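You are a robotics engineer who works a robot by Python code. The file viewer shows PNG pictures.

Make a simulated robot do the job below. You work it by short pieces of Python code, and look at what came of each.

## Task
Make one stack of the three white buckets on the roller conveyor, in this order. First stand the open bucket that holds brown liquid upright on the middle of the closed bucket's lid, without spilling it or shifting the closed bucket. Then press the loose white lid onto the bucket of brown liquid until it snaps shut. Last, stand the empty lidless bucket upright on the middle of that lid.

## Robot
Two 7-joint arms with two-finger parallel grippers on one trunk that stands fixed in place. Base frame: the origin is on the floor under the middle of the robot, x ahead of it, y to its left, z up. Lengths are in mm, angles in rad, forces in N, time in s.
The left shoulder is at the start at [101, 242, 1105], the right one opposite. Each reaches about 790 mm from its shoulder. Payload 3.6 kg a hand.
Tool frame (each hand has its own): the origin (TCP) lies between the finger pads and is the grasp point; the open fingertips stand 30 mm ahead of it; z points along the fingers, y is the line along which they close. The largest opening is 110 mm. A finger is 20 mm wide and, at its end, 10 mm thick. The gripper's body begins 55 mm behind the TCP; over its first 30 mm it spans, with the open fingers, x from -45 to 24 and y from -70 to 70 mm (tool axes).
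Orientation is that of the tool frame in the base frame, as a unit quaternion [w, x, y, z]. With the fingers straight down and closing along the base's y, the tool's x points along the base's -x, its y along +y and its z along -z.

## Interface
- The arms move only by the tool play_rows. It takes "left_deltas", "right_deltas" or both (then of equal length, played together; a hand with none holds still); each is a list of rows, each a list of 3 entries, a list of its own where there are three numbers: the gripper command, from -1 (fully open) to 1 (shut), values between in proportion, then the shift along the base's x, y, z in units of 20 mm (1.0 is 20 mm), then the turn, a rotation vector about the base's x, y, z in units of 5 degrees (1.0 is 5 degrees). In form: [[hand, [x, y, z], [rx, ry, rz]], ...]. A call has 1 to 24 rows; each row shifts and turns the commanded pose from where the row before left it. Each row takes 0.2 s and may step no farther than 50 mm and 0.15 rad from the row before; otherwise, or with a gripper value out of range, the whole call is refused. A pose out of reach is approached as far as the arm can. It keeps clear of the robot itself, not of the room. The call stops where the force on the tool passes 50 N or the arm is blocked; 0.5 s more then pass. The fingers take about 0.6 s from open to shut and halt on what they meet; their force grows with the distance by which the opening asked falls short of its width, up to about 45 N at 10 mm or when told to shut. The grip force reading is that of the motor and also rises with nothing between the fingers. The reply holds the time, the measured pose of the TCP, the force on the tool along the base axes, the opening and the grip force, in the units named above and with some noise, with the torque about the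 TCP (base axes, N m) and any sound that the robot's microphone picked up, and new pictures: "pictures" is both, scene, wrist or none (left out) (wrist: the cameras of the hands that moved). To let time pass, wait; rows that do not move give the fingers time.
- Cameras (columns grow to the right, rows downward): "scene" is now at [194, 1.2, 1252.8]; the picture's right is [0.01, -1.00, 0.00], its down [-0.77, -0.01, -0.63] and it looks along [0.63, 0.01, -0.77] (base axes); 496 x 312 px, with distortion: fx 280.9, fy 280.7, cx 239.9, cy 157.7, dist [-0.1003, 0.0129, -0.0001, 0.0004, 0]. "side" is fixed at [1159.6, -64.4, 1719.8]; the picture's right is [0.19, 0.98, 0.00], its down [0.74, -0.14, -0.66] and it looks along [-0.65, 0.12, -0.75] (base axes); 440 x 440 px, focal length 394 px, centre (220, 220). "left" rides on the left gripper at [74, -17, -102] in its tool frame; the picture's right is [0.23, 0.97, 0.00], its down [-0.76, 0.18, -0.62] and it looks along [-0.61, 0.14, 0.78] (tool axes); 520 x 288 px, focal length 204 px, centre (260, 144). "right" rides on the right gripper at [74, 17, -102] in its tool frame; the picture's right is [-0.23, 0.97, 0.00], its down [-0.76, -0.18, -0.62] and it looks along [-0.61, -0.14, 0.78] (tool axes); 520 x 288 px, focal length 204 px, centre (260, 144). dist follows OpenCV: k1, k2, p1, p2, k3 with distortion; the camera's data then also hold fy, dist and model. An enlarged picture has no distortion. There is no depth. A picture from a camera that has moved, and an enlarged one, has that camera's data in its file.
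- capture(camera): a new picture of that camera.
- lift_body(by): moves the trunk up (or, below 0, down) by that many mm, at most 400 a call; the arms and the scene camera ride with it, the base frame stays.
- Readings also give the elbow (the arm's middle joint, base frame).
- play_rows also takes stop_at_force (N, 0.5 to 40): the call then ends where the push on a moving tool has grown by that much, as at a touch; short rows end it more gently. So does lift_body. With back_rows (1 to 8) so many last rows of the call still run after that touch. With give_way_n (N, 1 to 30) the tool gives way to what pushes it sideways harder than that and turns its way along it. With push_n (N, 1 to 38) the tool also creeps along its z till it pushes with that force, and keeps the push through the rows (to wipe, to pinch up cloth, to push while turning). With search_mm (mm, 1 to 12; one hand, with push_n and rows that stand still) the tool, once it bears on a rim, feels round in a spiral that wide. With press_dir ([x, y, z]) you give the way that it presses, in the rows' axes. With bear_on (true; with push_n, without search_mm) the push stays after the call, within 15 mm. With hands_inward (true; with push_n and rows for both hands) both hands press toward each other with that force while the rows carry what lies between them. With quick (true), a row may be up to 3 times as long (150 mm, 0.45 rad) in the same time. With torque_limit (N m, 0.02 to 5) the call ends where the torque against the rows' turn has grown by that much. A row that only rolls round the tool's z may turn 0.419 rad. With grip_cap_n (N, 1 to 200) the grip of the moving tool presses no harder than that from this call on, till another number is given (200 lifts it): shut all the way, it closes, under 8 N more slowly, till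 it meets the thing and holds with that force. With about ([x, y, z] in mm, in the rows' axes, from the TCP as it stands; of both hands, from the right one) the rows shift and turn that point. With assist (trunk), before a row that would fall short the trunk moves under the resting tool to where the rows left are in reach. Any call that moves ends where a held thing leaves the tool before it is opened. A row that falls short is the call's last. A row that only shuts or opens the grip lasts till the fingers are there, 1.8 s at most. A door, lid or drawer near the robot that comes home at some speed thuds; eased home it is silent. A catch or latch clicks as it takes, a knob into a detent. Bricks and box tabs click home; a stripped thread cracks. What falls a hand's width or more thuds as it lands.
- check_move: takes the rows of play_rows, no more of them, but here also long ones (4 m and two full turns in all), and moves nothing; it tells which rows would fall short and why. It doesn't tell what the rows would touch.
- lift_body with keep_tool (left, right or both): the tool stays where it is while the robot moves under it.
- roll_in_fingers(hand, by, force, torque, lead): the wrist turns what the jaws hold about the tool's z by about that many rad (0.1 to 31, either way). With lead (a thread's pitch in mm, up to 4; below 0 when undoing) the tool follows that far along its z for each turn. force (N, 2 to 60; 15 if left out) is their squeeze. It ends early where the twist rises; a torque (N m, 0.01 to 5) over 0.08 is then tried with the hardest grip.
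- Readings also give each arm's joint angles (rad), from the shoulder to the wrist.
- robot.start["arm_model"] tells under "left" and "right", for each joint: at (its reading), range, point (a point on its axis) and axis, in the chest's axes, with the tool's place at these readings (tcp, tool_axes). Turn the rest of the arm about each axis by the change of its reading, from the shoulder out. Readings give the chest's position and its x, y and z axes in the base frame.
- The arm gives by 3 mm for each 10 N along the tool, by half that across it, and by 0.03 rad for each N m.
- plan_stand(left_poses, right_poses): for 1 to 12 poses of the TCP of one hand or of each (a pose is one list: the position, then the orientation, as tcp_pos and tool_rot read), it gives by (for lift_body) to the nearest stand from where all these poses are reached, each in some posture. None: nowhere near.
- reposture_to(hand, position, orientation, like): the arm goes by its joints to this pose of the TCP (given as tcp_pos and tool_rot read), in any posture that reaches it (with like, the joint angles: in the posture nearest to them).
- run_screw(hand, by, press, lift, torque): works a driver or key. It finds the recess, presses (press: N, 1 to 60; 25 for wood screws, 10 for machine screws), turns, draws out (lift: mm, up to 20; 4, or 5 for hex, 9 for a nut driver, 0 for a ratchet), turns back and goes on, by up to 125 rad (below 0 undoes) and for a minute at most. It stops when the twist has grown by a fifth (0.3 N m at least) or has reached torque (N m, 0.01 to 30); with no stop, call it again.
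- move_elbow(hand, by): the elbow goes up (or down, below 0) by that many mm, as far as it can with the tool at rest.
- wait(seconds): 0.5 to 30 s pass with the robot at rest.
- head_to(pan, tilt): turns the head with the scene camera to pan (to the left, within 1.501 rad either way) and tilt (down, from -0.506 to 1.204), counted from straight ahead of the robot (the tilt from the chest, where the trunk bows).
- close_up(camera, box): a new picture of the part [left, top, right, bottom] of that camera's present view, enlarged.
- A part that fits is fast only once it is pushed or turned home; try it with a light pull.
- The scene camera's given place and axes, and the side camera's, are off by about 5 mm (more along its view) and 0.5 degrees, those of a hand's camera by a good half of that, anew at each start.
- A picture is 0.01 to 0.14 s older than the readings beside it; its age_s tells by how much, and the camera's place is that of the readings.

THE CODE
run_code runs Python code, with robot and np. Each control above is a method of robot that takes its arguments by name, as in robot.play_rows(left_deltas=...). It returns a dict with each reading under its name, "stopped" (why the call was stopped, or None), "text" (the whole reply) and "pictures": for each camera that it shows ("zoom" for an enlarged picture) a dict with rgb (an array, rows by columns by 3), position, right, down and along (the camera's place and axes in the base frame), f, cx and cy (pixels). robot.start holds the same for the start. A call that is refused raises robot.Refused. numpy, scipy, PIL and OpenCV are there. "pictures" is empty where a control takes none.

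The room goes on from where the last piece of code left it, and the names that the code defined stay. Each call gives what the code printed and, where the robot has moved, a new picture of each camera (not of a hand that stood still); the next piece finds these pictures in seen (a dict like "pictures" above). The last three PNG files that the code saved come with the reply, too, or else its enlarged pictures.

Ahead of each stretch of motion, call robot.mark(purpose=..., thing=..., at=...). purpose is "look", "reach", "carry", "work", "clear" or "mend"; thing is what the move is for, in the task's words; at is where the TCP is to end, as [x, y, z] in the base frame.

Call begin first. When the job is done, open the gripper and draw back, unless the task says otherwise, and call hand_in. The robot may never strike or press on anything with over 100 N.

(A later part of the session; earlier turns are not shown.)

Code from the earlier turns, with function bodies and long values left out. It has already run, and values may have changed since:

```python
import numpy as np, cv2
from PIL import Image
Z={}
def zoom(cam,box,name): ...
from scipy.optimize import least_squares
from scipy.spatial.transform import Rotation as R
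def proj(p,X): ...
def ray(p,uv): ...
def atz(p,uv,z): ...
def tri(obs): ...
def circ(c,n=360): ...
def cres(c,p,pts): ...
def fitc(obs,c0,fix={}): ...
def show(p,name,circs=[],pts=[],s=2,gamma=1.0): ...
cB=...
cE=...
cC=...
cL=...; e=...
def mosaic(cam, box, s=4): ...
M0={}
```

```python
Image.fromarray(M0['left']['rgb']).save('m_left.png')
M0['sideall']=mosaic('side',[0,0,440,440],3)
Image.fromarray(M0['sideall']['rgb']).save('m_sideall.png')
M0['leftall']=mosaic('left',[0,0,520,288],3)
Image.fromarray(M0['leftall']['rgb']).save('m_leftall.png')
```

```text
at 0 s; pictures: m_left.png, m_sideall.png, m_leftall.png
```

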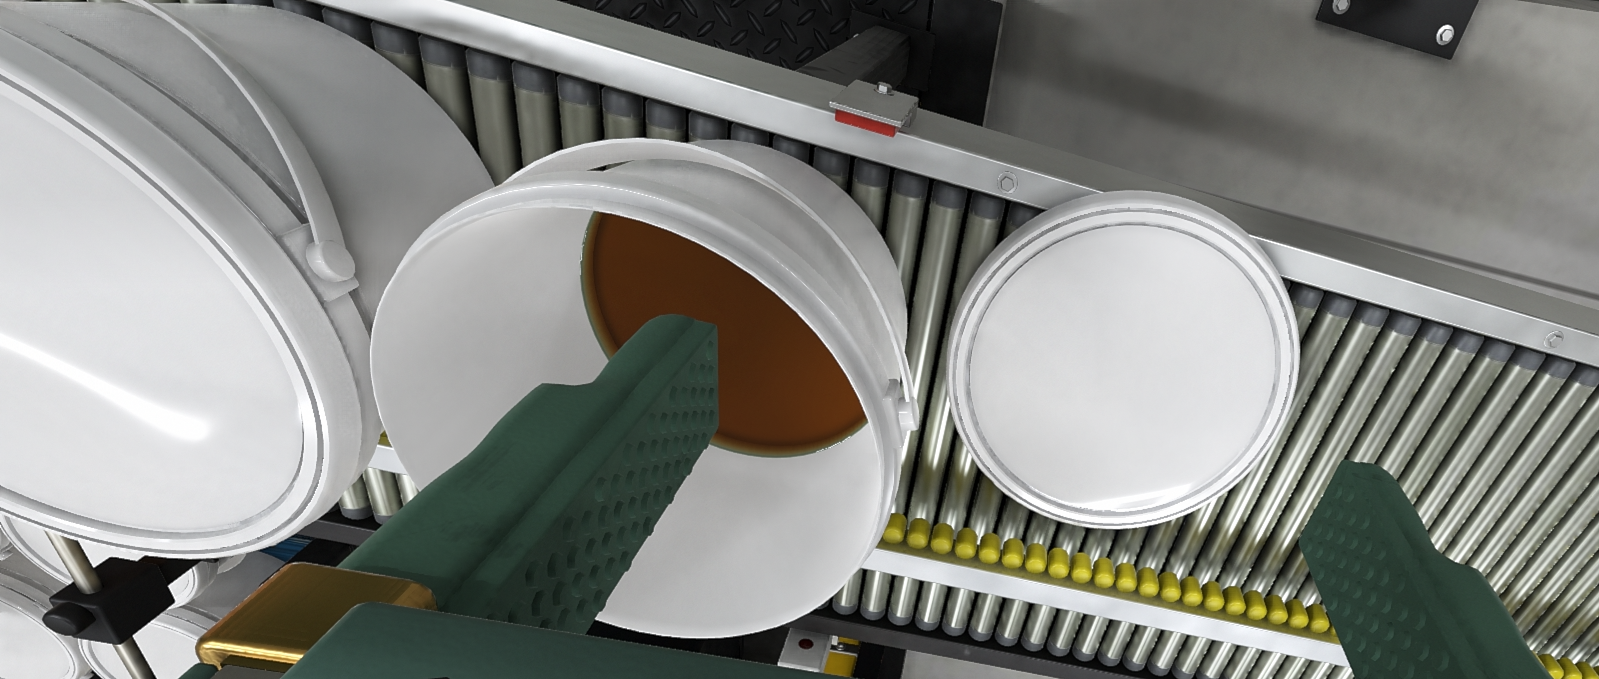

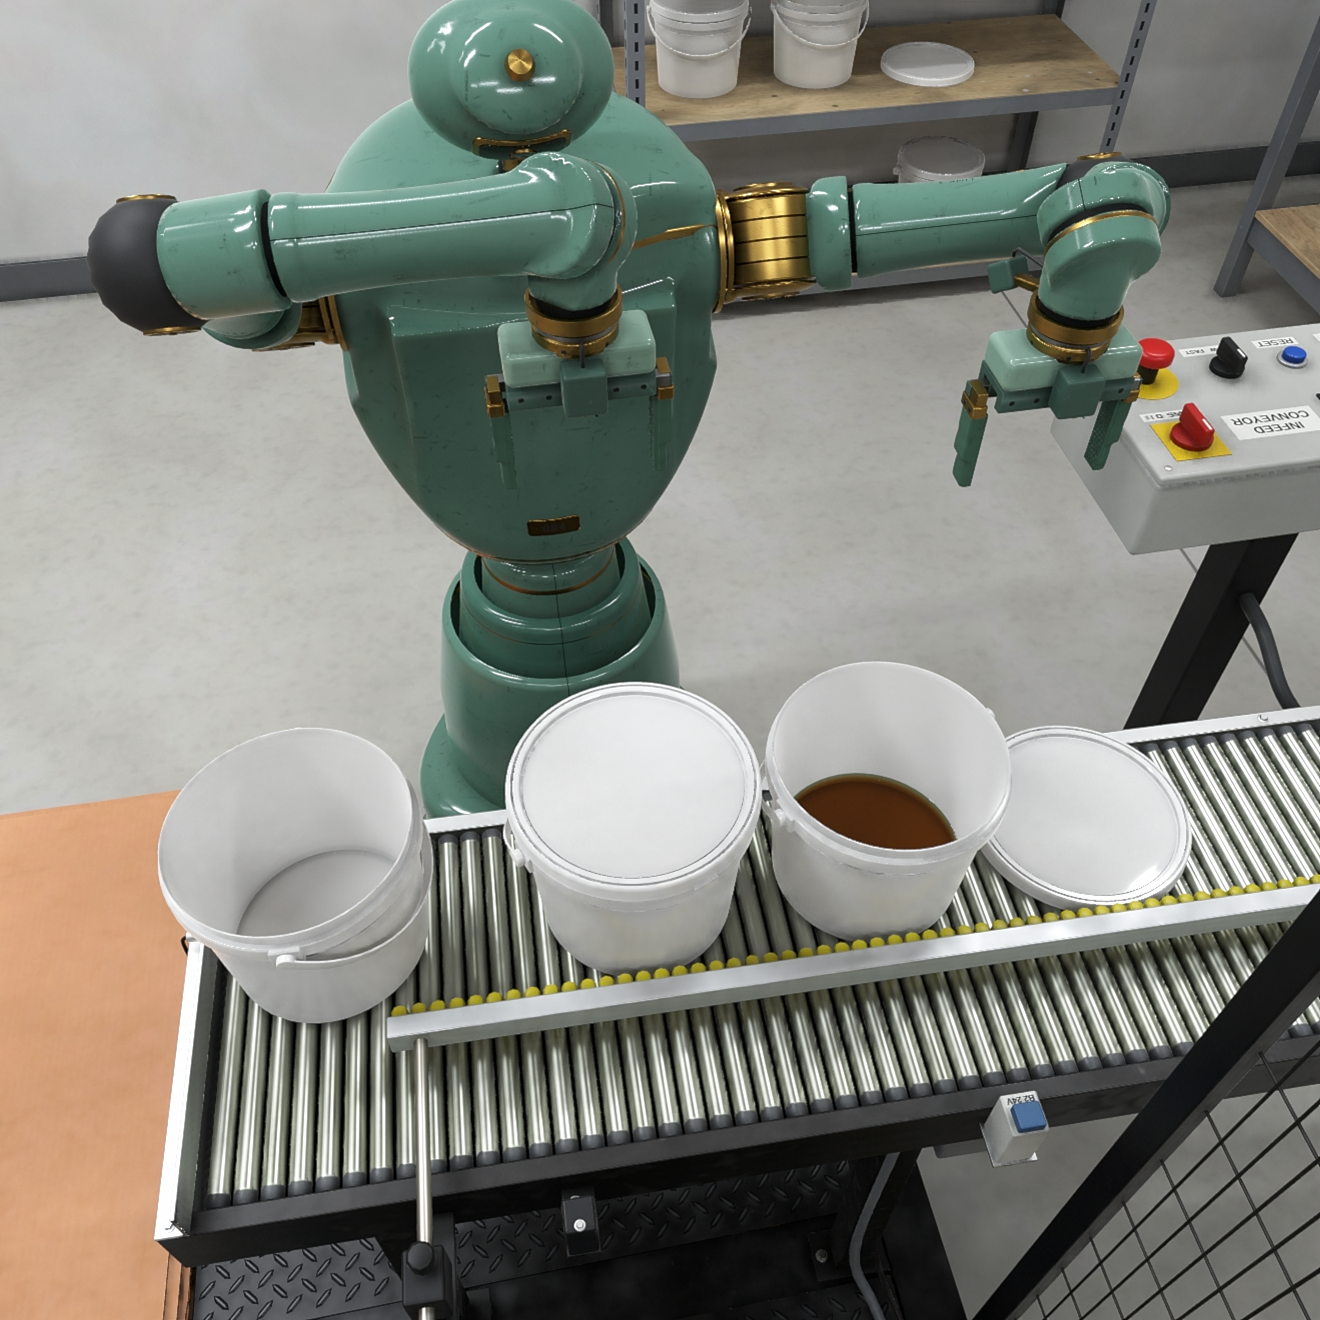

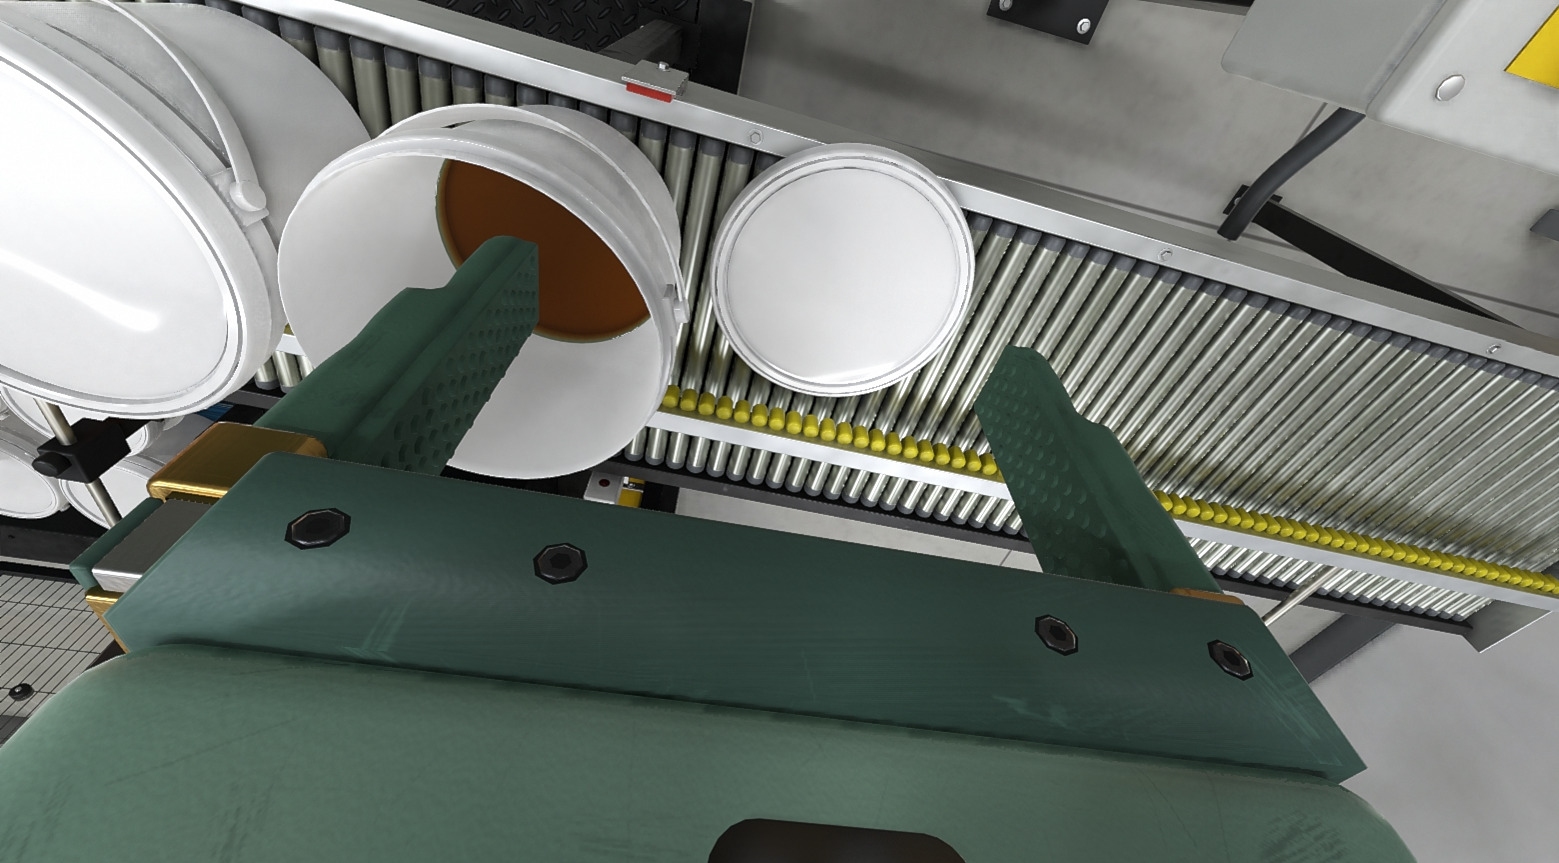

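```python
from scipy.ndimage import map_coordinates, gaussian_filter1d, gaussian_filter
print('panel screw',tri([(M0['sideall'],(1168,468)),(M0['leftall'],(1449,88))]))
print('panel low corner',tri([(M0['sideall'],(1132,553)),(M0['leftall'],(1224,68))]))
print('bolt0',tri([(M0['sideall'],(1263,717)),(M0['left'],(1554,339))]))
print('bolt1',tri([(M0['scene'],(359,589)),(M0['left'],(1007,183)),(M0['right'],(1380,47))]))
print('bolt2',tri([(M0['scene'],(991,616)),(M0['right'],(742,184))]))
print('bolt3',tri([(M0['scene'],(1647,645)),(M0['right'],(208,298))]))
def gray(p): 
    if 'g' not in p: p['g']=p['rgb'].astype(float).mean(2)
    return p['g']
def unwrap(p,c,r0=85,r1=120,dr=0.25,n=1440):
    t=np.linspace(0,2*np.pi,n,endpoint=False);r=np.arange(r0,r1,dr)
    X=np.stack([c[0]+r[:,None]*np.cos(t),c[1]+r[:,None]*np.sin(t),np.full((len(r),n),c[2])],-1)
    q=proj(p,X.reshape(-1,3))
    return map_coordinates(gray(p),[q[:,1],q[:,0]],order=1).reshape(len(r),n)
man={
('B','scene'):[(312,285),(330,220),(400,150),(500,104),(600,88),(690,103),(745,145),(763,200),(745,255),(700,312),(620,367),(500,392),(400,380),(335,338)],
('B','side'):[(870,165),(900,85),(1010,42),(1110,72),(1170,140),(1180,200),(1140,265),(1050,293),(960,272),(895,220)],
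('B','left'):[(371,350),(400,275),(480,220),(570,207),(700,245),(800,320),(868,420),(882,500),(850,575),(720,638),(620,625),(400,460)],
('B','right'):[(1090,330),(1170,258),(1270,207),(1370,187),(1470,213),(1520,310),(1480,420),(1400,510)],
('E','scene'):[(1416,235),(1450,160),(1560,121),(1700,147),(1820,215),(1884,330),(1850,405),(1720,444),(1600,418),(1490,352)],
('E','side'):[(53,305),(85,212),(160,152),(255,130),(345,157),(389,240),(360,322),(280,385),(180,408),(90,378)],
('E','right'):[(30,515),(70,448),(170,420),(260,436),(340,476),(50,590),(160,692)],
('C','scene'):[(1020,109),(814,255),(1217,250),(880,150),(1160,155)],
('C','side'):[(690,85),(537,210),(832,205),(680,330)],
('C','right'):[(785,318),(583,480),(969,480),(780,643)],
('L','left'):[(1130,224),(971,360),(1277,360),(1120,508)],
}
c0={'B':cB,'E':cE,'C':np.r_[cC[:2],880,95],'L':np.r_[cL[:2],708,95]}
pv={}
for (o,cam),pts in man.items():
    pv[o,cam],e=fitc([(M0[cam],pts)],c0[o],fix={2:c0[o][2]});print(o,cam,pv[o,cam].round(1),e)
def stack(keys,name):
    ims=[]
    for o,cam in keys:
        u=unwrap(M0[cam],pv[o,cam]);hi=np.percentile(u,99);u=np.clip((u-hi*0.5)/(hi*0.5),0,1)*255
        u=np.repeat(u[...,None],3,2).astype(np.uint8)
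        for r in range(85,120,5): u[(r-85)*4,::40]=(255,0,0)
        cv2.putText(u,o+cam,(0,135),0,0.5,(255,0,0));ims.append(u);ims.append(np.full((4,1440,3),(0,0,255),np.uint8))
    Image.fromarray(np.vstack(ims)).save(name+'.png')
stack([k for k in man if k[0] in 'BE'],'a');stack([k for k in man if k[0] in 'CL'],'b')
```

```text
panel screw (array([345.16637573, 606.27007956, 959.0001708 ]), [array([-1.5,  1.2]), array([6.7, 1.2])])
panel low corner (array([356.49951316, 595.23832273, 855.60778338]), [array([-1.6,  0.7]), array([3.5, 1.5])])
bolt0 (array([483.31969047, 738.51490531, 700.00154851]), [array([-2.1,  1. ]), array([3.7, 1.7])])
bolt1 (array([473.16053128, 384.15774876, 702.70798251]), [array([-10.1,   0.5]), array([-1.4,  2.2]), array([-9.8,  1.5])])
bolt2 (array([463.96972797,  38.61606558, 698.34262994]), [array([-1.6,  0.4]), array([-1.3,  0.7])])
bolt3 (array([ 450.24094773, -306.18763624,  704.5165444 ]), [array([ 3.5, -1.9]), array([ 2.5, -2. ])])
B scene [574.6 246.1 880.3 101.4] [-1.  -1.6 -0.2  1.2  0.4 -0.6  0.4 -0.4  1.5 -0.6 -5.4 -0.2  1.8  2.3]
B side [574.6 253.5 880.3 102.6] [-1.1  1.3 -2.1 -0.8  2.1  0.7 -1.1 -0.9  0.7  0.8]
B left [578.4 248.4 880.3 104.5] [-1.6  0.8  0.9 -2.2 -0.3  2.2 -0.  -2.1  0.9 -0.8  1.6 -0.1]
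B right [580.6 255.5 880.3 105.3] [ 0.   0.1  0.3 -0.6  0.2 -0.2  1.8 -0.9]
E scene [ 555.  -263.9  880.1  100.5] [-1.7 -0.2 -0.3  3.3  0.6 -0.5 -0.1 -0.9  2.   4.2]
E side [ 555.  -269.   880.1  103.8] [ 0.4  0.3 -0.4 -0.1  0.3 -0.3 -0.3  1.2 -0.1 -0.8]
E right [ 565.  -271.   880.1  106.9] [ 0.3 -0.1 -1.3 -0.2  1.6  0.9 -3.5]
C scene [566.8  23.3 880.   93.4] [-1.5  0.1 -0.4  0.1  2.2]
C side [564.2  25.7 880.   96.4] [-1.3  0.8  0.8 -1. ]
C right [572.8  24.9 880.   97.4] [ 0.1 -0.1 -0.1  0.1]
L left [568.8 480.  708.   96.4] [ 0.6 -0.6 -0.6  0.8]
at 0 s; pictures: a.png, b.png
```

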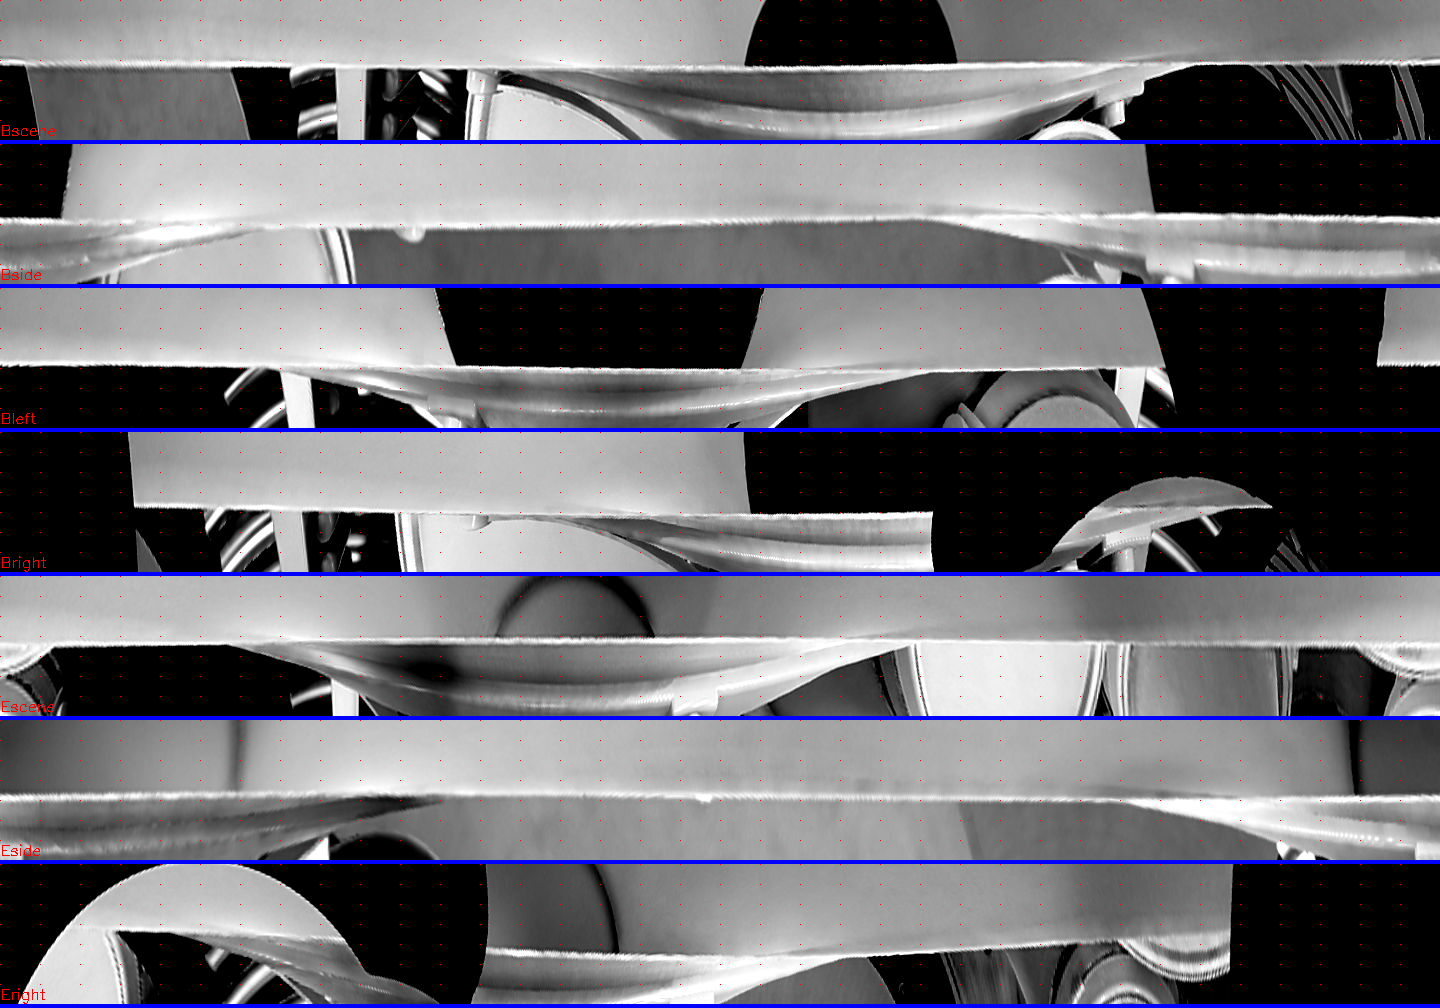

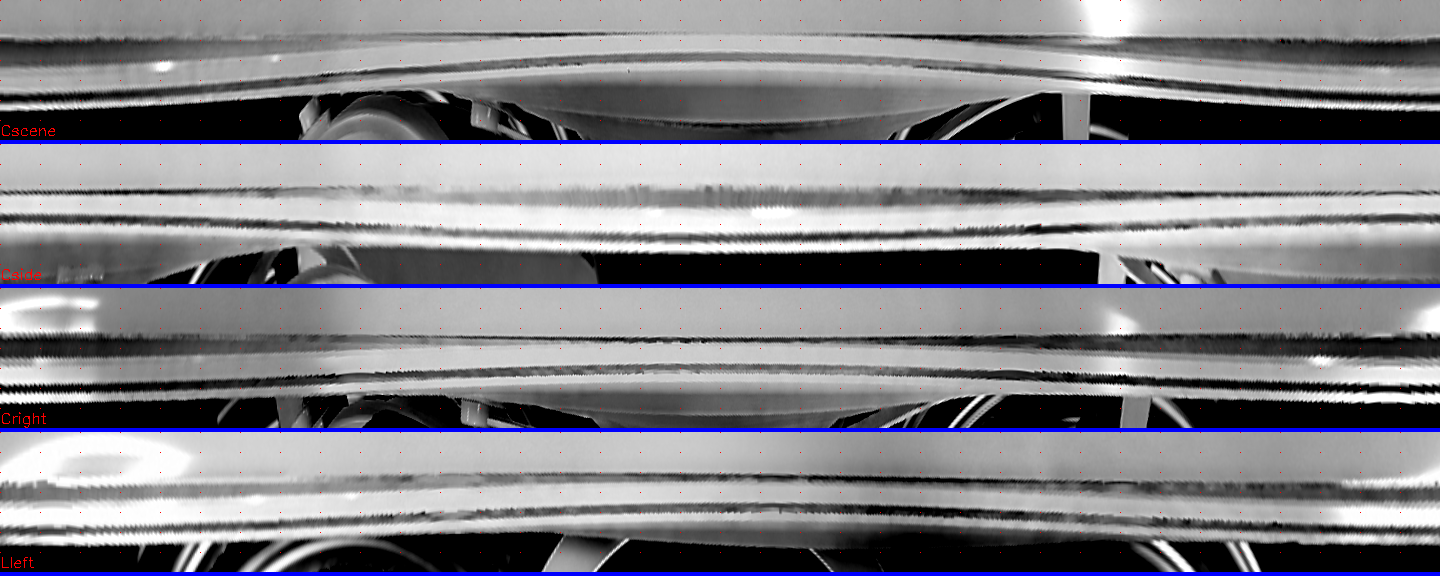

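```python
def snap(p,c,sign,w=2.0,sig=0.6,n=120,rng=None,thr=1.0):
    # sign +1 bright ridge, -1 dark valley ; returns pixel points
    dr=0.1;r0=c[3]-w-3
    u=unwrap(p,c,r0,c[3]+w+3,dr,n*8)
    u=gaussian_filter1d(u,4,axis=1,mode='wrap')[:,::8]
    d=-sign*gaussian_filter1d(u-u.mean(0),sig/dr,axis=0,order=2)*(sig/dr)**2
    out=[];H,W=p['rgb'].shape[:2]
    for j in range(n):
        t=2*np.pi*j/n
        if rng is not None and not any(a<=np.degrees(t)<=b for a,b in rng): continue
        s=d[30:-30,j];i=s.argmax()
        if i in (0,len(s)-1) or s[i]<thr or u[30+i,j]<70: continue
        r=r0+(30+i)*dr
        q=proj(p,[c[0]+r*np.cos(t),c[1]+r*np.sin(t),c[2]])[0]
        if 3<q[0]<W-3 and 3<q[1]<H-3: out.append(q)
    return np.array(out)
def planefit(p,pts,z,c):
    X=atz(p,pts,z)
    r=least_squares(lambda x:np.hypot(X[:,0]-x[0],X[:,1]-x[1])-x[2],[c[0],c[1],c[3]],loss='cauchy',f_scale=0.5)
    return np.array([r.x[0],r.x[1],z,r.x[2]]),r.fun
def refine(p,c,sign,rng=None,w=2.0,tol=1.0):
    for ww in (w,1.5,1.2):
        pts=snap(p,c,sign,w=ww,rng=rng);c,e=planefit(p,pts,c[2],c)
    return c,pts[np.abs(e)<tol]
OB={}
for (o,cam) in man:
    if o in 'BE':
        rng={('B','right'):[(35,230)],('E','right'):[(125,305)],('B','left'):[(0,290),(347,360)]}.get((o,cam))
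        c,pts=refine(M0[cam],pv[o,cam],1,rng);OB[o,cam]=pts;print(o,cam,c.round(1),len(pts))
man2={('C','scene'):[(1020,92),(790,250),(1240,250),(1010,410)],
('C','side'):[(690,73),(523,205),(845,205),(680,339)],
('C','right'):[(785,301),(564,480),(989,480),(780,660)],
('C','left'):[(323,430),(170,549),(0,80),(200,225),(0,503)],
('L','left'):[(1130,209),(954,360),(1295,360),(1120,524)],
('L','side'):[(1250,131),(1424,275),(1310,361),(1190,310)],
('L','scene'):[(55,500),(170,587),(280,303),(350,520),(140,360)],
('L','right'):[(1380,135),(1520,15),(1530,335),(1700,190)]}
for (o,cam),pts in man2.items():
    c,e=planefit(M0[cam],pts,{'C':884,'L':714}[o],np.r_[c0[o][:3],105]);
    c,pts=refine(M0[cam],c,-1);OB[o,cam]=pts;pv[o,cam]=c;print(o,cam,c.round(1),len(pts))
PT={'b0':[('sideall',(1263,717)),('left',(1554,339))],'b1':[('scene',(359,589)),('left',(1007,183)),('right',(1380,47))],
'b2':[('scene',(991,616)),('right',(742,184))],'b3':[('scene',(1647,645)),('right',(208,298))],
'ps':[('sideall',(1168,468)),('leftall',(1449,88))],
'r1':[('scene',(498,656)),('left',(883,88)),('right',(1212,26))],'r2':[('scene',(1171,685)),('right',(577,167))],
'fb':[('scene',(1166,91)),('sideall',(580,1225)),('right',(704,711))]}
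cams=['scene','side','left','right']
def adj(p,d):
    Rm=np.c_[p['right'],p['down'],p['along']];R2=Rm@R.from_rotvec(d[3:]).as_matrix()
    q=dict(p);q.update(position=np.array(p['position'])+Rm@d[:3],right=R2[:,0],down=R2[:,1],along=R2[:,2]);return q
sg={'scene':np.r_[3,3,5,[0.006]*3],'side':np.r_[3,3,5,[0.006]*3],'left':np.r_[1.8,1.8,3,[0.0035]*3],'right':np.r_[1.8,1.8,3,[0.0035]*3]}
def unpack(x):
    D={c:x[6*i:6*i+6]*sg[c] for i,c in enumerate(cams)};y=x[24:]
    C={'B':[y[0],y[1],y[8],y[11]],'E':[y[2],y[3],y[8],y[11]],'C':[y[4],y[5],y[9],y[12]],'L':[y[6],y[7],y[10],y[12]]}
    return D,C,y[13:].reshape(-1,3)
def res(x):
    D,C,P=unpack(x);out=[x[:24]]
    A={k:adj(v,D[v['cam']]) for k,v in M0.items()}
    for (o,cam),pts in OB.items():
        c=C[o];X=atz(A[cam],pts,c[2]);e=(np.hypot(X[:,0]-c[0],X[:,1]-c[1])-c[3])/0.8
        out.append(np.sign(e)*np.sqrt(np.log1p(e*e)))
    for (k,ob),X in zip(PT.items(),P):
        for cam,uv in ob: out.append((proj(A[cam],X)[0]-uv)/1.2)
    return np.concatenate(out)
x0=np.r_[np.zeros(24),cB[:2],cE[:2],cC[:2],cL[:2],880,884,714,103,105,np.concatenate([tri([(M0[c],uv) for c,uv in ob])[0] for ob in PT.values()])]
r=least_squares(res,x0);D,C,P=unpack(r.x)
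np.set_printoptions(suppress=True,precision=3,linewidth=160)
print(r.x[:24].reshape(4,6).round(2));print({k:np.round(v,1) for k,v in C.items()});print(dict(zip(PT,P.round(1))))
print('sd',np.sqrt(np.diag(np.linalg.inv(r.jac.T@r.jac)))[24:37].round(1), r.cost,len(r.fun))
A0={k:adj(v,D[v['cam']]) for k,v in M0.items()}
for (o,cam),pts in OB.items():
    c,e=planefit(A0[cam],pts,C[o][2],C[o]);print(o,cam,(c-C[o]).round(2),np.median(np.abs(e)).round(2))
print(r.fun[-40:].round(1))
```

```text
B scene [574.  246.2 880.3 101.2] 118
B side [574.5 254.7 880.3 104.1] 110
B left [577.6 248.1 880.3 104.8] 100
B right [579.4 255.2 880.3 104.6] 65
E scene [ 555.4 -264.2  880.1  101.5] 119
E side [ 555.5 -269.9  880.1  104. ] 118
E right [ 563.  -271.3  880.1  106.3] 41
C scene [567.8  22.8 884.  103.1] 120
C side [564.6  25.2 884.  105.5] 120
C right [572.7  24.6 884.  106.1] 120
C left [570.7  14.7 884.  106.9] 60
L left [569.3 479.  714.  105.3] 120
L side [567.3 484.1 714.  105.4] 96
L scene [569.6 478.3 714.  101.8] 58
L right [571.  484.6 714.  105.2] 39
[[-0.05 -1.13 -2.01 -0.17 -0.16 -0.22]
 [ 0.07 -0.03  1.29 -0.1  -0.19 -0.08]
 [ 0.17  0.47  0.83  0.2   0.2   0.07]
 [-0.53 -0.56  0.45 -0.12 -0.    0.04]]
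{'B': array([576.1, 251.2, 883.4, 103.1]), 'E': array([ 557.8, -268. ,  883.4,  103.1]), 'C': array([568.1,  23.8, 889.1, 104.2]), 'L': array([568.6, 479. , 717.9, 104.2])}
{'b0': array([483.5, 734. , 702.6]), 'b1': array([472.9, 385.7, 704.1]), 'b2': array([462.3,  38.5, 702.8]), 'b3': array([ 451.6, -310.9,  700.8]), 'ps': array([347.4, 601.4, 961.1]), 'r1': array([447.8, 310.7, 676. ]), 'r2': array([436.3, -58.9, 675.7]), 'fb': array([870.8, -73. , 737. ])}
sd [1.6 1.2 1.7 2.  1.5 1.2 1.7 1.8 2.  2.  2.5 0.4 0.4] 143.55774757259007 1466
B scene [-0.07 -0.06  0.   -0.12] 0.07
B side [ 0.06  0.12  0.   -0.06] 0.09
B left [ 0.06 -0.17  0.    0.09] 0.09
B right [0.13 0.01 0.   0.16] 0.08
E scene [0.01 0.04 0.   0.08] 0.11
E side [ 0.02 -0.03  0.   -0.06] 0.07
E right [ 1.96 -0.07  0.    1.84] 0.19
C scene [ 0.02 -0.07  0.    0.08] 0.24
C side [-0.06  0.02  0.   -0.02] 0.11
C right [ 0.09 -0.1   0.   -0.13] 0.16
C left [-0.07  0.03  0.    0.15] 0.09
L left [-0.    0.04  0.   -0.08] 0.1
L side [-0.06 -0.2   0.    0.19] 0.14
L scene [-0.11  5.04  0.   -1.34] 0.33
L right [ 0.05 -0.12  0.   -0.08] 0.07
[ 0.6  0.8 -0.3  0.2  0.2  0.1 -0.9 -0.2 -0.1 -0.1 -0.7  0.   0.2 -0.   0.2 -0.1 -0.1  0.1 -0.1  0.1  0.  -0.  -0.  -0.   0.7 -0.3  0.2 -0.   0.4 -0.4 -0.5
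  0.1 -0.5  0.3 -0.2 -0.2 -0.1  0.  -0.2 -0.2]
at 0 s; pictures: none, as the robot has not moved
```

```python
def rz(obs,c,r0,z0):
    f=lambda x:np.concatenate([np.hypot(*(atz(A0[cam],pts,x[1])[:,:2]-C[o][:2]).T)-x[0] for o,cam,pts in obs])
    r=least_squares(f,[r0,z0],loss='soft_l1');return r.x.round(1),r.fun.round(1)
print('recess',rz([('C',cam,man['C',cam]) for cam in ('scene','side','right')],None,95,885))
print('base',rz([('C','scene',[(1030,591),(920,559),(1130,558)]),('B','scene',[(620,573),(720,548)]),('E','scene',[(1560,616),(1450,585)]),('E','side',[(265,524),(350,497)]),('C','right',[(755,211)]),('E','right',[(320,304),(400,332)]),('B','right',[(1150,130),(1050,163)]),('B','left',[(735,140),(830,180)])],None,90,700))
print('skirt bottom',rz([('L','scene',[(180,612),(280,594),(380,538),(110,599)]),('L','left',[(1135,191),(1220,213),(1060,203)]),('L','side',[(1200,342),(1240,365)])],None,108,700))
print('liquid',rz([('B','scene',[(670,303),(560,335),(520,368)]),('B','side',[(985,191),(1070,222),(920,207)]),('B','left',[(780,457),(581,270),(600,350),(850,440)]),('B','right',[(1276,235),(1230,355)])],None,93,740))
zr=700
print('rail outer',atz(A0['scene'],[(20,590),(320,603),(800,622),(1400,647)],zr),atz(A0['left'],[(1090,188),(1270,240),(1500,307)],zr))
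print('rail inner',atz(A0['scene'],[(20,562),(380,578),(800,596)],zr),atz(A0['left'],[(1020,203),(1300,285)],zr))
print('lugs B',tri([(A0['left'],(910,413)),(A0['scene'],(305,306)),(A0['right'],(1522,269))]))
print('lugs B2',tri([(A0['side'],(880,250)),(A0['scene'],(790,203))]))
print('lug C',tri([(A0['left'],(333,262)),(A0['scene'],(785,335)),(A0['right'],(982,362))]))
print('lug E',tri([(A0['scene'],(1700,496)),(A0['right'],(132,377))]))
print('guide end',tri([(A0['side'],(358,517)),(A0['right'],(473,591))]),tri([(A0['side'],(373,508)),(A0['right'],(484,575))]))
# profile pictures
p=zoom('scene',[190,160,273,212],'x');show(p,'a',gamma=1.5)
p=zoom('scene',[60,150,143,202],'y');show(p,'b',gamma=1.5)
p=zoom('left',[20,90,106,140],'z');show(p,'c',gamma=3)
```

```text
recess (array([ 95.1, 884.8]), array([-0. ,  0.1, -0.7, -0.7, -2.8,  2.1, -0.8,  0.1,  0. ,  0.1,  0.3,  0.7,  0.8]))
base (array([ 90.6, 700.8]), array([-0.8, -0. ,  1.4, -0.5,  2.7, -0.4,  0.1,  0.2,  2.1,  0. , -0.6, -1.6, -0. , -0.3,  0.3, -0. ]))
skirt bottom (array([110.4, 702.4]), array([-0.4,  0.5,  1.1,  0.2, -0.5,  0.3,  0.6, -2.2, -0.5]))
liquid (array([ 91.8, 722.1]), array([-0. ,  0.3, -0.7, -0.4, -2. , -1.5,  0.2, -1.1,  1.2,  2. ,  0.3,  3.2]))
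rail outer [[ 471.511  574.168  700.   ]
 [ 466.107  405.699  700.   ]
 [ 458.681  141.784  700.   ]
 [ 448.925 -179.634  700.   ]] [[465.803 431.266 700.   ]
 [468.99  539.867 700.   ]
 [473.739 691.522 700.   ]]
rail inner [[488.619 584.453 700.   ]
 [481.622 378.885 700.   ]
 [474.032 144.197 700.   ]] [[482.313 395.025 700.   ]
 [489.061 567.627 700.   ]]
lugs B (array([536.209, 360.384, 865.011]), [array([-0.4, -1.9]), array([-2.7,  1.6]), array([-2.2,  4.3])])
lugs B2 (array([613.734, 143.401, 862.253]), [array([-0.6,  0.3]), array([-0.8, -0.1])])
lug C (array([525.578, 131.424, 862.074]), [array([0.3, 1.1]), array([-0.9, -0.8]), array([-1.3, -1.3])])
lug E (array([ 441.371, -262.458,  864.395]), [array([-1.1,  0.8]), array([-0.8,  0.8])])
guide end (array([ 681.593, -209.744,  755.767]), [array([0.1, 0.1]), array([-0.1,  0. ])]) (array([ 674.017, -200.27 ,  748.674]), [array([1.3, 0.4]), array([-1.2,  0.2])])
x {'position': array([ 194. ,    1.2, 1252.8]), 'right': array([ 0.013, -1.   ,  0.   ]), 'down': array([-0.773, -0.01 , -0.634]), 'along': array([ 0.634,  0.008, -0.773]), 'f': 1667.6, 'cx': 298.3, 'cy': -13.4, 'age_s': 0.023, 'rgb': (312, 496, 3)}
y {'position': array([ 194. ,    1.2, 1252.8]), 'right': array([ 0.013, -1.   ,  0.   ]), 'down': array([-0.773, -0.01 , -0.634]), 'along': array([ 0.634,  0.008, -0.773]), 'f': 1540.6, 'cx': 1034.3, 'cy': 50.2, 'age_s': 0.023, 'rgb': (312, 496, 3)}
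z {'position': array([ 360. ,  377. , 1191.1]), 'right': array([-0.228,  0.974, -0.   ]), 'down': array([0.763, 0.178, 0.622]), 'along': array([ 0.605,  0.141, -0.783]), 'f': 1175.8, 'cx': 1394.7, 'cy': 311.0, 'age_s': 0.045, 'rgb': (288, 520, 3)}
at 0 s; pictures: b.png, z.png, c.png
```

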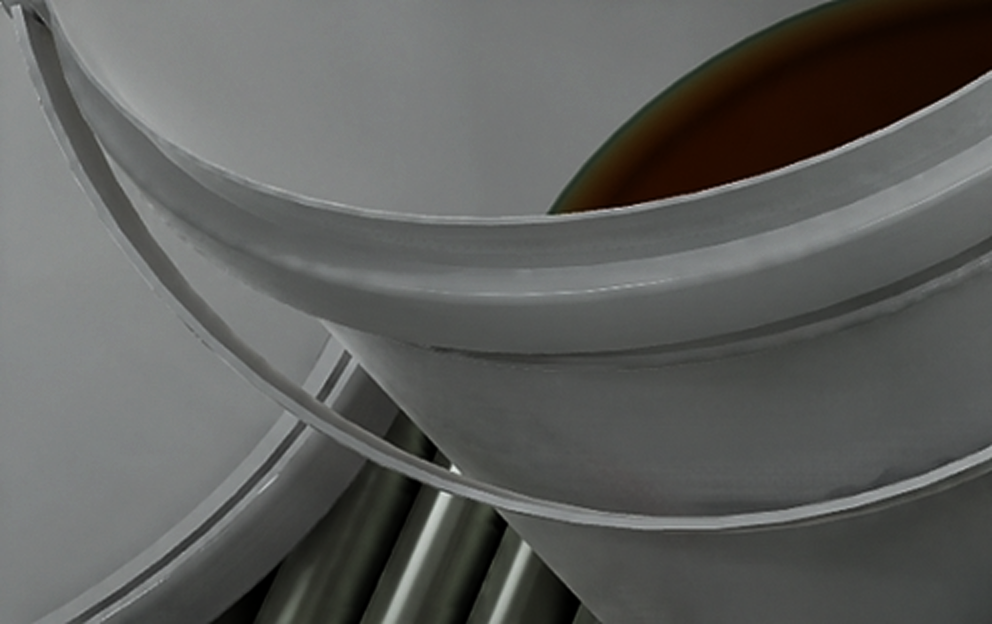

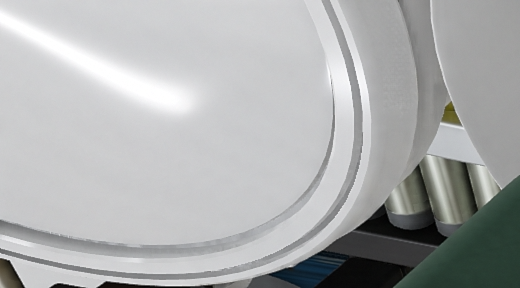

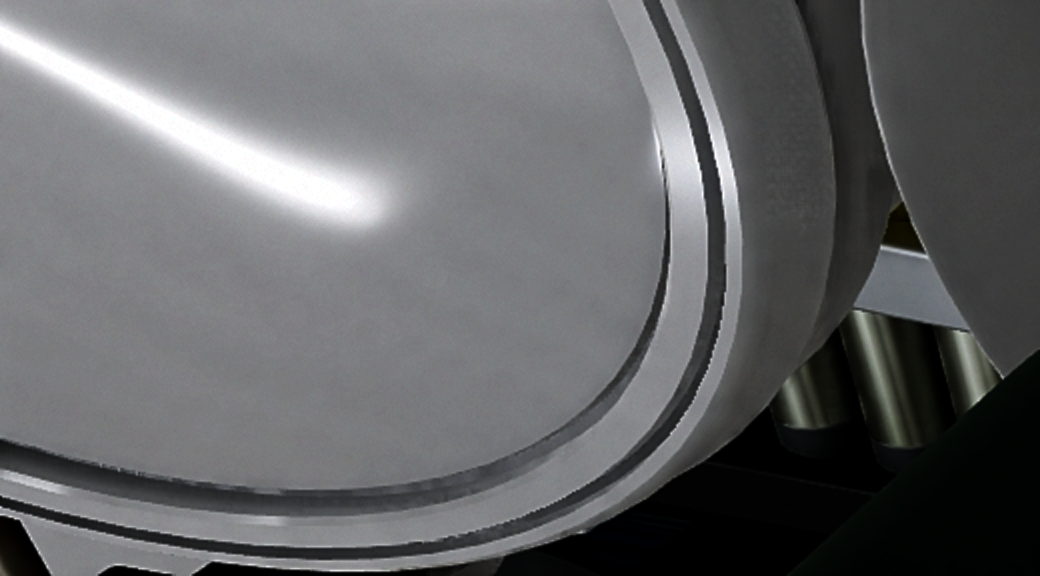

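```python
py=adj(Z['y'],D['scene'])
def on_cyl(p,uv,c,r):
    d=ray(p,uv)[0];o=p['position']-np.r_[c[:2],0]
    a=d[0]**2+d[1]**2;b=o[0]*d[0]+o[1]*d[1];cc=o[0]**2+o[1]**2-r*r
    t=(-b-np.sqrt(b*b-a*cc))/a;X=o+t*d;return round(np.degrees(np.arctan2(X[1],X[0]))),round(X[2],1)
print('collar',on_cyl(py,(250,110),C['B'],103.1),on_cyl(py,(250,134),C['B'],102.8),on_cyl(py,(250,148),C['B'],108),on_cyl(py,(260,176),C['B'],108.5),'handle',on_cyl(py,(350,260),C['B'],104))
for cam,uv,o in [('side',(1188,190),'B'),('side',(862,165),'B'),('left',(897,480),'B'),('scene',(1393,280),'E')]:
    print([np.hypot(*(atz(A0[cam],uv,z)[0,:2]-C[o][:2])).round(1) for z in (870,860)])
S={'r':robot.start}
def q2R(q): return R.from_quat([q[1],q[2],q[3],q[0]])
def R2q(r): q=r.as_quat();return [float(q[3]),float(q[0]),float(q[1]),float(q[2])]
DOWN=R.from_matrix(np.diag([-1.,1,-1]))
def yaw(a): return R.from_euler('z',a,degrees=True)*DOWN
def pose(h): r=S['r'];return np.array(r[h+'_tcp_pos'],float),q2R(r[h+'_tool_rot'])
def G(w): return float(np.clip(1-w/55,-1,1))
def ease(n,a=0.3,v0=0,v1=0):
    t=(np.arange(n*20)+.5)/(n*20)
    v=np.minimum(v0+(1-v0)*np.sin(np.minimum(t/a,1)*np.pi/2),v1+(1-v1)*np.sin(np.minimum((1-t)/a,1)*np.pi/2))
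    s=np.cumsum(v)[19::20];return s/s[-1]
def rounded(P,rad):
    P=[np.array(p,float) for p in P];out=[P[0]]
    if np.isscalar(rad): rad=[rad]*(len(P)-2)
    for a,b,c,rr in zip(P,P[1:],P[2:],rad):
        la,lc=np.linalg.norm(a-b),np.linalg.norm(c-b)
        p0=b+(a-b)/la*min(rr,la/2);p1=b+(c-b)/lc*min(rr,lc/2)
        out+=[(1-t)**2*p0+2*t*(1-t)*b+t*t*p1 for t in np.linspace(0,1,15)]
    out.append(P[-1]);out=np.array(out)
    s=np.r_[0,np.cumsum(np.linalg.norm(np.diff(out,axis=0),axis=1)+1e-9)];return out,s/s[-1]
def path(start,P,R1,n,g,rad=50,rspan=(0,0.8),g0=None,**kw):
    p0,R0=start;pts,s=rounded([p0]+list(P),rad);u=ease(n,**kw)
    X=np.c_[[np.interp(u,s,pts[:,i]) for i in range(3)]].T
    rv=(R1*R0.inv()).as_rotvec() if R1 is not None else np.zeros(3)
    k=np.clip((u-rspan[0])/(rspan[1]-rspan[0]),0,1)
    gs=[g if g0 is None else g0+(g-g0)*kk for kk in k]
    return torows(start,[(x,R.from_rotvec(rv*kk)*R0) for x,kk in zip(X,k)],gs)
def torows(start,poses,gs):
    rows=[];p,r=start
    for (x,q),g in zip(poses,gs):
        rows.append([float(g),((x-p)/20).tolist(),(np.degrees((q*r.inv()).as_rotvec())/5).tolist()]);p,r=x,q
    return rows
def pol(c,r,a,z): return np.array([c[0]+r*np.cos(np.radians(a)),c[1]+r*np.sin(np.radians(a)),z])
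def rep(r,hands=('left','right')):
    S['r']=r;print(r['text'])
    return r
for a in (45,35):
    pl=pol(C['B'],103.5,a,881);pr=pol(C['B'],103.5,a+180,881);sh=np.r_[np.array(C['C'][:2])-C['B'][:2],0]
    q=R2q(yaw(a-90))
    offs=[np.zeros(3),np.array([0,0,100]),np.array([0,0,215]),sh+[0,0,215],sh+[0,0,184]]
    print(a,pl,pr,robot.plan_stand(left_poses=[(pl+o).tolist()+q for o in offs],right_poses=[(pr+o).tolist()+q for o in offs])['text'])
    L=path(pose('left'),[pl+[0,0,100],pl],yaw(a-90),12,G(45));Rr=path(pose('right'),[pr+[0,0,100],pr],yaw(a-90),12,G(45))
    ex=path((np.zeros(3),DOWN),offs[2:],None,12,1)
    print(robot.check_move(left_deltas=L+ex,right_deltas=Rr+ex))
```

```text
collar (-178, np.float64(883.4)) (179, np.float64(870.5)) (-180, np.float64(870.2)) (179, np.float64(855.5)) handle (-177, np.float64(797.2))
[np.float64(107.5), np.float64(110.4)]
[np.float64(107.1), np.float64(106.7)]
[np.float64(108.6), np.float64(107.8)]
[np.float64(112.8), np.float64(109.1)]
45 [649.28 324.41 881.  ] [502.908 178.039 881.   ] by: None
{'stopped': None, 'text': 'right hand would fall short: row 9, 16, 17 (row 9: joint 2 at its end (1 is at the shoulder); short by 31.0 mm and 0.07 rad; another posture of the arm reaches the last pose; with assist the robot looks for a place from which the rows are in reach)', 'right hand would fall short': 'row 9, 16, 17 (row 9: joint 2 at its end (1 is at the shoulder); short by 31.0 mm and 0.07 rad; another posture of the arm reaches the last pose; with assist the robot looks for a place from which the rows are in reach)', 'pictures': {}}
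35 [660.876 310.59  881.   ] [491.312 191.86  881.   ] by: None
{'stopped': None, 'text': 'right hand would fall short: row 8, 9, 16, 17 (row 8: joint 2 at its end (1 is at the shoulder); short by 11.0 mm and 0.035 rad; another posture of the arm reaches the last pose; with assist the robot looks for a place from which the rows are in reach)', 'right hand would fall short': 'row 8, 9, 16, 17 (row 8: joint 2 at its end (1 is at the shoulder); short by 11.0 mm and 0.035 rad; another posture of the arm reaches the last pose; with assist the robot looks for a place from which the rows are in reach)', 'pictures': {}}
at 0 s; pictures: scene, side
```

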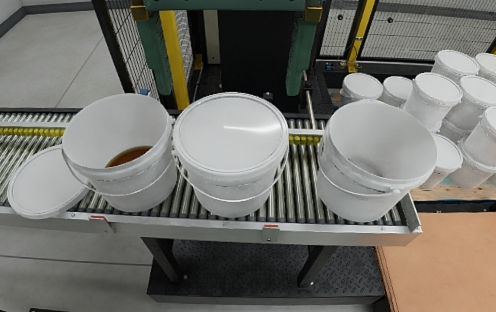

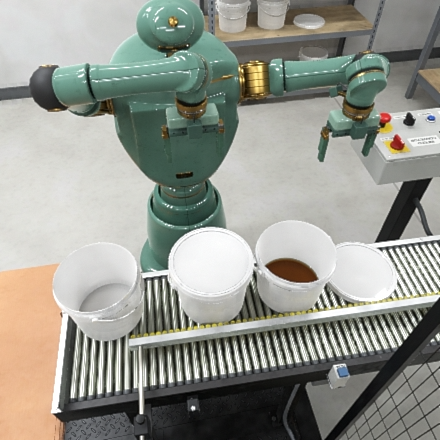

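```python
AM=robot.start['arm_model']
def chest(r=None):
    r=r or S['r'];return np.array(r['chest position'],float),np.array(r['chest axes']).T
def fk(h,q,ch=None):
    m=AM[h];Rm=np.eye(3);t=np.zeros(3);pts=[]
    for i in range(7):
        p=np.array(m['point'][i]);a=np.array(m['axis'][i]);a=a/np.linalg.norm(a)
        pts.append(Rm@p+t)
        Ri=cv2.Rodrigues(a*(q[i]-m['at'][i]))[0]
        t=t+Rm@(p-Ri@p);Rm=Rm@Ri
    cp,cr=ch or chest()
    return cr@(Rm@np.array(m['tcp'])+t)+cp,cr@Rm@np.array(m['tool_axes']).T,np.array(pts)@cr.T+cp
def ik(h,p,Rt,q0,ch=None,wc=0.0):
    rg=np.array(AM[h]['range']);Rt=Rt.as_matrix();q0=np.clip(q0,rg[:,0]+1e-3,rg[:,1]-1e-3)
    def f(q):
        x,Rm,_=fk(h,q,ch);mg=np.minimum(q-rg[:,0],rg[:,1]-q)
        return np.r_[x-p,300*cv2.Rodrigues(Rm@Rt.T)[0].ravel(),1.0*(q-q0),6*np.maximum(0.35-mg,0)]
    r=least_squares(f,q0,bounds=(rg[:,0],rg[:,1]),max_nfev=60);q=r.x
    return q,np.linalg.norm(r.fun[:6]),np.minimum(q-rg[:,0],rg[:,1]-q)
def trace(h,poses,q=None,ch=None,n=5,start=None,pr=True):
    q=np.array(S['r'][h+'_joint angles']) if q is None else q
    p0,R0=fk(h,q,ch)[:2];R0=R.from_matrix(R0)
    for p,Rt in poses:
        rv=(Rt*R0.inv()).as_rotvec();worst=0
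        for k in np.linspace(0,1,n+1)[1:]:
            q,e,mg=ik(h,p0+(p-p0)*k,R.from_rotvec(rv*k)*R0,q,ch);worst=max(worst,e)
        if pr: print(' ',h,np.round(p),'err %.1f'%worst,q.round(2),'minmargin j%d %.2f'%(mg.argmin()+1,mg.min()),'elbow',fk(h,q,ch)[2][3].round())
        p0,R0=p,Rt
    return q
for h in ('left','right'): print(fk(h,S['r'][h+'_joint angles'])[0],fk(h,S['r'][h+'_joint angles'])[2][[1,3,5]])
def lean(Rt,deg): return Rt*R.from_euler('y',deg,degrees=True)
for a,ln in ((45,0),(45,20),(55,20),(30,25)):
    pl=pol(C['B'],103.5,a,881);pr=pol(C['B'],103.5,a+180,881)
    Rr_=lean(yaw(a-90),ln);print(a,ln,Rr_.apply([0,0,1]))
    trace('right',[(pr+o,Rr_) for o in offs]);trace('left',[(pl+o,yaw(a-90)) for o in offs])
```

```text
[ 433.031  393.944 1089.469] [[ 100.245  241.4   1105.783]
 [ 202.553  530.734 1169.297]
 [ 432.757  394.061 1279.497]]
[ 410.383   12.298 1126.862] [[ 100.223 -242.    1105.782]
 [ 357.955 -270.111 1281.879]
 [ 410.792   12.327 1316.867]]
45 0 [ 0.  0. -1.]
  right [503. 178. 881.] err 9.0 [ 1.71 -0.4  -1.57  0.83 -2.24  1.85 -1.71] minmargin j2 0.00 elbow [ 375.  -93. 1082.]
  right [503. 178. 981.] err 10.3 [ 1.96 -0.4  -1.57  0.82 -2.06  1.96 -1.78] minmargin j2 0.00 elbow [ 373.  -93. 1150.]
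  right [ 503.  178. 1096.] err 23.9 [ 2.22 -0.4  -1.57  0.72 -1.91  2.11 -1.92] minmargin j2 0.00 elbow [ 352.  -93. 1219.]
  right [ 495.  -49. 1096.] err 0.1 [ 2.21  0.31 -1.55  1.52 -1.92  2.15 -1.85] minmargin j2 0.71 elbow [ 380. -309. 1230.]
  right [ 495.  -49. 1065.] err 0.0 [ 2.14  0.33 -1.55  1.58 -1.95  2.1  -1.79] minmargin j2 0.73 elbow [ 387. -314. 1210.]
  left [649. 324. 881.] err 0.0 [ 1.75  0.62 -1.61  0.99  2.14 -1.81  0.14] minmargin j5 0.72 elbow [ 371.  399. 1092.]
  left [649. 324. 981.] err 0.0 [ 1.91  0.61 -1.57  0.96  2.31 -2.08  0.27] minmargin j5 0.55 elbow [ 371.  396. 1137.]
  left [ 649.  324. 1096.] err 0.0 [ 2.09  0.48 -1.49  0.7   2.52 -2.45  0.4 ] minmargin j5 0.34 elbow [ 378.  359. 1191.]
  left [ 641.   97. 1096.] err 0.0 [ 2.04  0.05 -1.31  0.64  2.48 -2.49  0.8 ] minmargin j6 0.37 elbow [ 402.  228. 1188.]
  left [ 641.   97. 1065.] err 0.0 [ 1.97  0.1  -1.31  0.75  2.41 -2.42  0.8 ] minmargin j6 0.45 elbow [ 407.  244. 1168.]
45 20 [-0.242  0.242 -0.94 ]
  right [503. 178. 881.] err 0.1 [ 1.71 -0.37 -1.6   0.67 -1.81  1.71 -1.87] minmargin j2 0.03 elbow [ 379. -102. 1079.]
  right [503. 178. 981.] err 0.1 [ 1.91 -0.37 -1.56  0.66 -1.74  1.87 -1.91] minmargin j2 0.03 elbow [ 378. -101. 1139.]
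  right [ 503.  178. 1096.] err 12.0 [ 2.16 -0.4  -1.57  0.53 -1.64  2.08 -2.03] minmargin j2 0.00 elbow [ 358.  -93. 1203.]
  right [ 495.  -49. 1096.] err 0.0 [ 2.12  0.37 -1.51  1.42 -1.66  2.07 -1.92] minmargin j2 0.77 elbow [ 385. -329. 1203.]
  right [ 495.  -49. 1065.] err 0.0 [ 2.05  0.39 -1.5   1.47 -1.69  2.01 -1.87] minmargin j2 0.79 elbow [ 389. -335. 1183.]
  left [649. 324. 881.] err 0.0 [ 1.75  0.62 -1.61  0.99  2.14 -1.81  0.14] minmargin j5 0.72 elbow [ 371.  399. 1092.]
  left [649. 324. 981.] err 0.0 [ 1.91  0.61 -1.57  0.96  2.31 -2.08  0.27] minmargin j5 0.55 elbow [ 371.  396. 1137.]
  left [ 649.  324. 1096.] err 0.0 [ 2.09  0.48 -1.49  0.7   2.52 -2.45  0.4 ] minmargin j5 0.34 elbow [ 378.  359. 1191.]
  left [ 641.   97. 1096.] err 0.0 [ 2.04  0.05 -1.31  0.64  2.48 -2.49  0.8 ] minmargin j6 0.37 elbow [ 402.  228. 1188.]
  left [ 641.   97. 1065.] err 0.0 [ 1.97  0.1  -1.31  0.75  2.41 -2.42  0.8 ] minmargin j6 0.45 elbow [ 407.  244. 1168.]
55 20 [-0.28   0.196 -0.94 ]
  right [517. 166. 881.] err 6.0 [ 1.7  -0.4  -1.57  0.55 -1.87  1.82 -2.17] minmargin j2 0.00 elbow [ 375.  -93. 1079.]
  right [517. 166. 981.] err 6.4 [ 1.91 -0.4  -1.57  0.55 -1.79  1.99 -2.21] minmargin j2 0.00 elbow [ 374.  -93. 1137.]
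  right [ 517.  166. 1096.] err 21.9 [ 2.15 -0.4  -1.57  0.48 -1.71  2.19 -2.31] minmargin j2 0.00 elbow [ 360.  -93. 1200.]
  right [ 509.  -61. 1096.] err 0.1 [ 2.13  0.34 -1.54  1.31 -1.71  2.19 -2.23] minmargin j6 0.67 elbow [ 387. -319. 1206.]
  right [ 509.  -61. 1065.] err 0.0 [ 2.06  0.36 -1.53  1.36 -1.74  2.13 -2.18] minmargin j6 0.73 elbow [ 392. -325. 1186.]
  left [635. 336. 881.] err 0.0 [ 1.8   0.69 -1.71  1.08  2.18 -1.75  0.32] minmargin j5 0.68 elbow [ 360.  417. 1103.]
  left [635. 336. 981.] err 0.0 [ 1.95  0.68 -1.63  1.06  2.34 -2.04  0.45] minmargin j5 0.53 elbow [ 358.  415. 1143.]
  left [ 635.  336. 1096.] err 0.0 [ 2.08  0.56 -1.45  0.83  2.55 -2.49  0.65] minmargin j5 0.32 elbow [ 368.  383. 1186.]
  left [ 627.  109. 1096.] err 0.0 [ 2.03  0.15 -1.31  0.83  2.54 -2.52  1.09] minmargin j5 0.32 elbow [ 403.  260. 1184.]
  left [ 627.  109. 1065.] err 0.0 [ 1.95  0.19 -1.29  0.92  2.45 -2.46  1.09] minmargin j6 0.40 elbow [ 407.  271. 1161.]
30 25 [-0.211  0.366 -0.906]
  right [486. 199. 881.] err 0.1 [ 1.68 -0.29 -1.58  0.88 -1.74  1.5  -1.42] minmargin j2 0.11 elbow [ 389. -124. 1072.]
  right [486. 199. 981.] err 0.1 [ 1.9  -0.29 -1.56  0.88 -1.62  1.62 -1.43] minmargin j2 0.11 elbow [ 389. -124. 1136.]
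  right [ 486.  199. 1096.] err 0.1 [ 2.16 -0.38 -1.57  0.63 -1.48  1.86 -1.61] minmargin j2 0.02 elbow [ 361.  -99. 1205.]
  right [ 478.  -28. 1096.] err 0.0 [ 2.14  0.42 -1.53  1.54 -1.47  1.8  -1.49] minmargin j2 0.82 elbow [ 379. -343. 1207.]
  right [ 478.  -28. 1065.] err 0.0 [ 2.08  0.44 -1.53  1.59 -1.51  1.75 -1.45] minmargin j2 0.84 elbow [ 383. -349. 1187.]
  left [666. 303. 881.] err 0.0 [ 1.72  0.52 -1.54  0.86  2.11 -1.85 -0.12] minmargin j5 0.75 elbow [ 385.  371. 1085.]
  left [666. 303. 981.] err 0.0 [ 1.88  0.51 -1.49  0.83  2.27 -2.11  0.  ] minmargin j5 0.59 elbow [ 386.  367. 1132.]
  left [ 666.  303. 1096.] err 0.0 [ 2.1   0.33 -1.53  0.48  2.5  -2.41  0.03] minmargin j5 0.36 elbow [ 391.  316. 1196.]
  left [ 658.   76. 1096.] err 5.2 [ 2.11 -0.18 -1.51  0.21  2.51 -2.36  0.24] minmargin j4 0.17 elbow [ 388.  158. 1199.]
  left [ 658.   76. 1065.] err 3.6 [ 2.06 -0.1  -1.56  0.38  2.5  -2.27  0.26] minmargin j2 0.30 elbow [ 397.  181. 1185.]
at 0 s; pictures: none, as the robot has not moved
```

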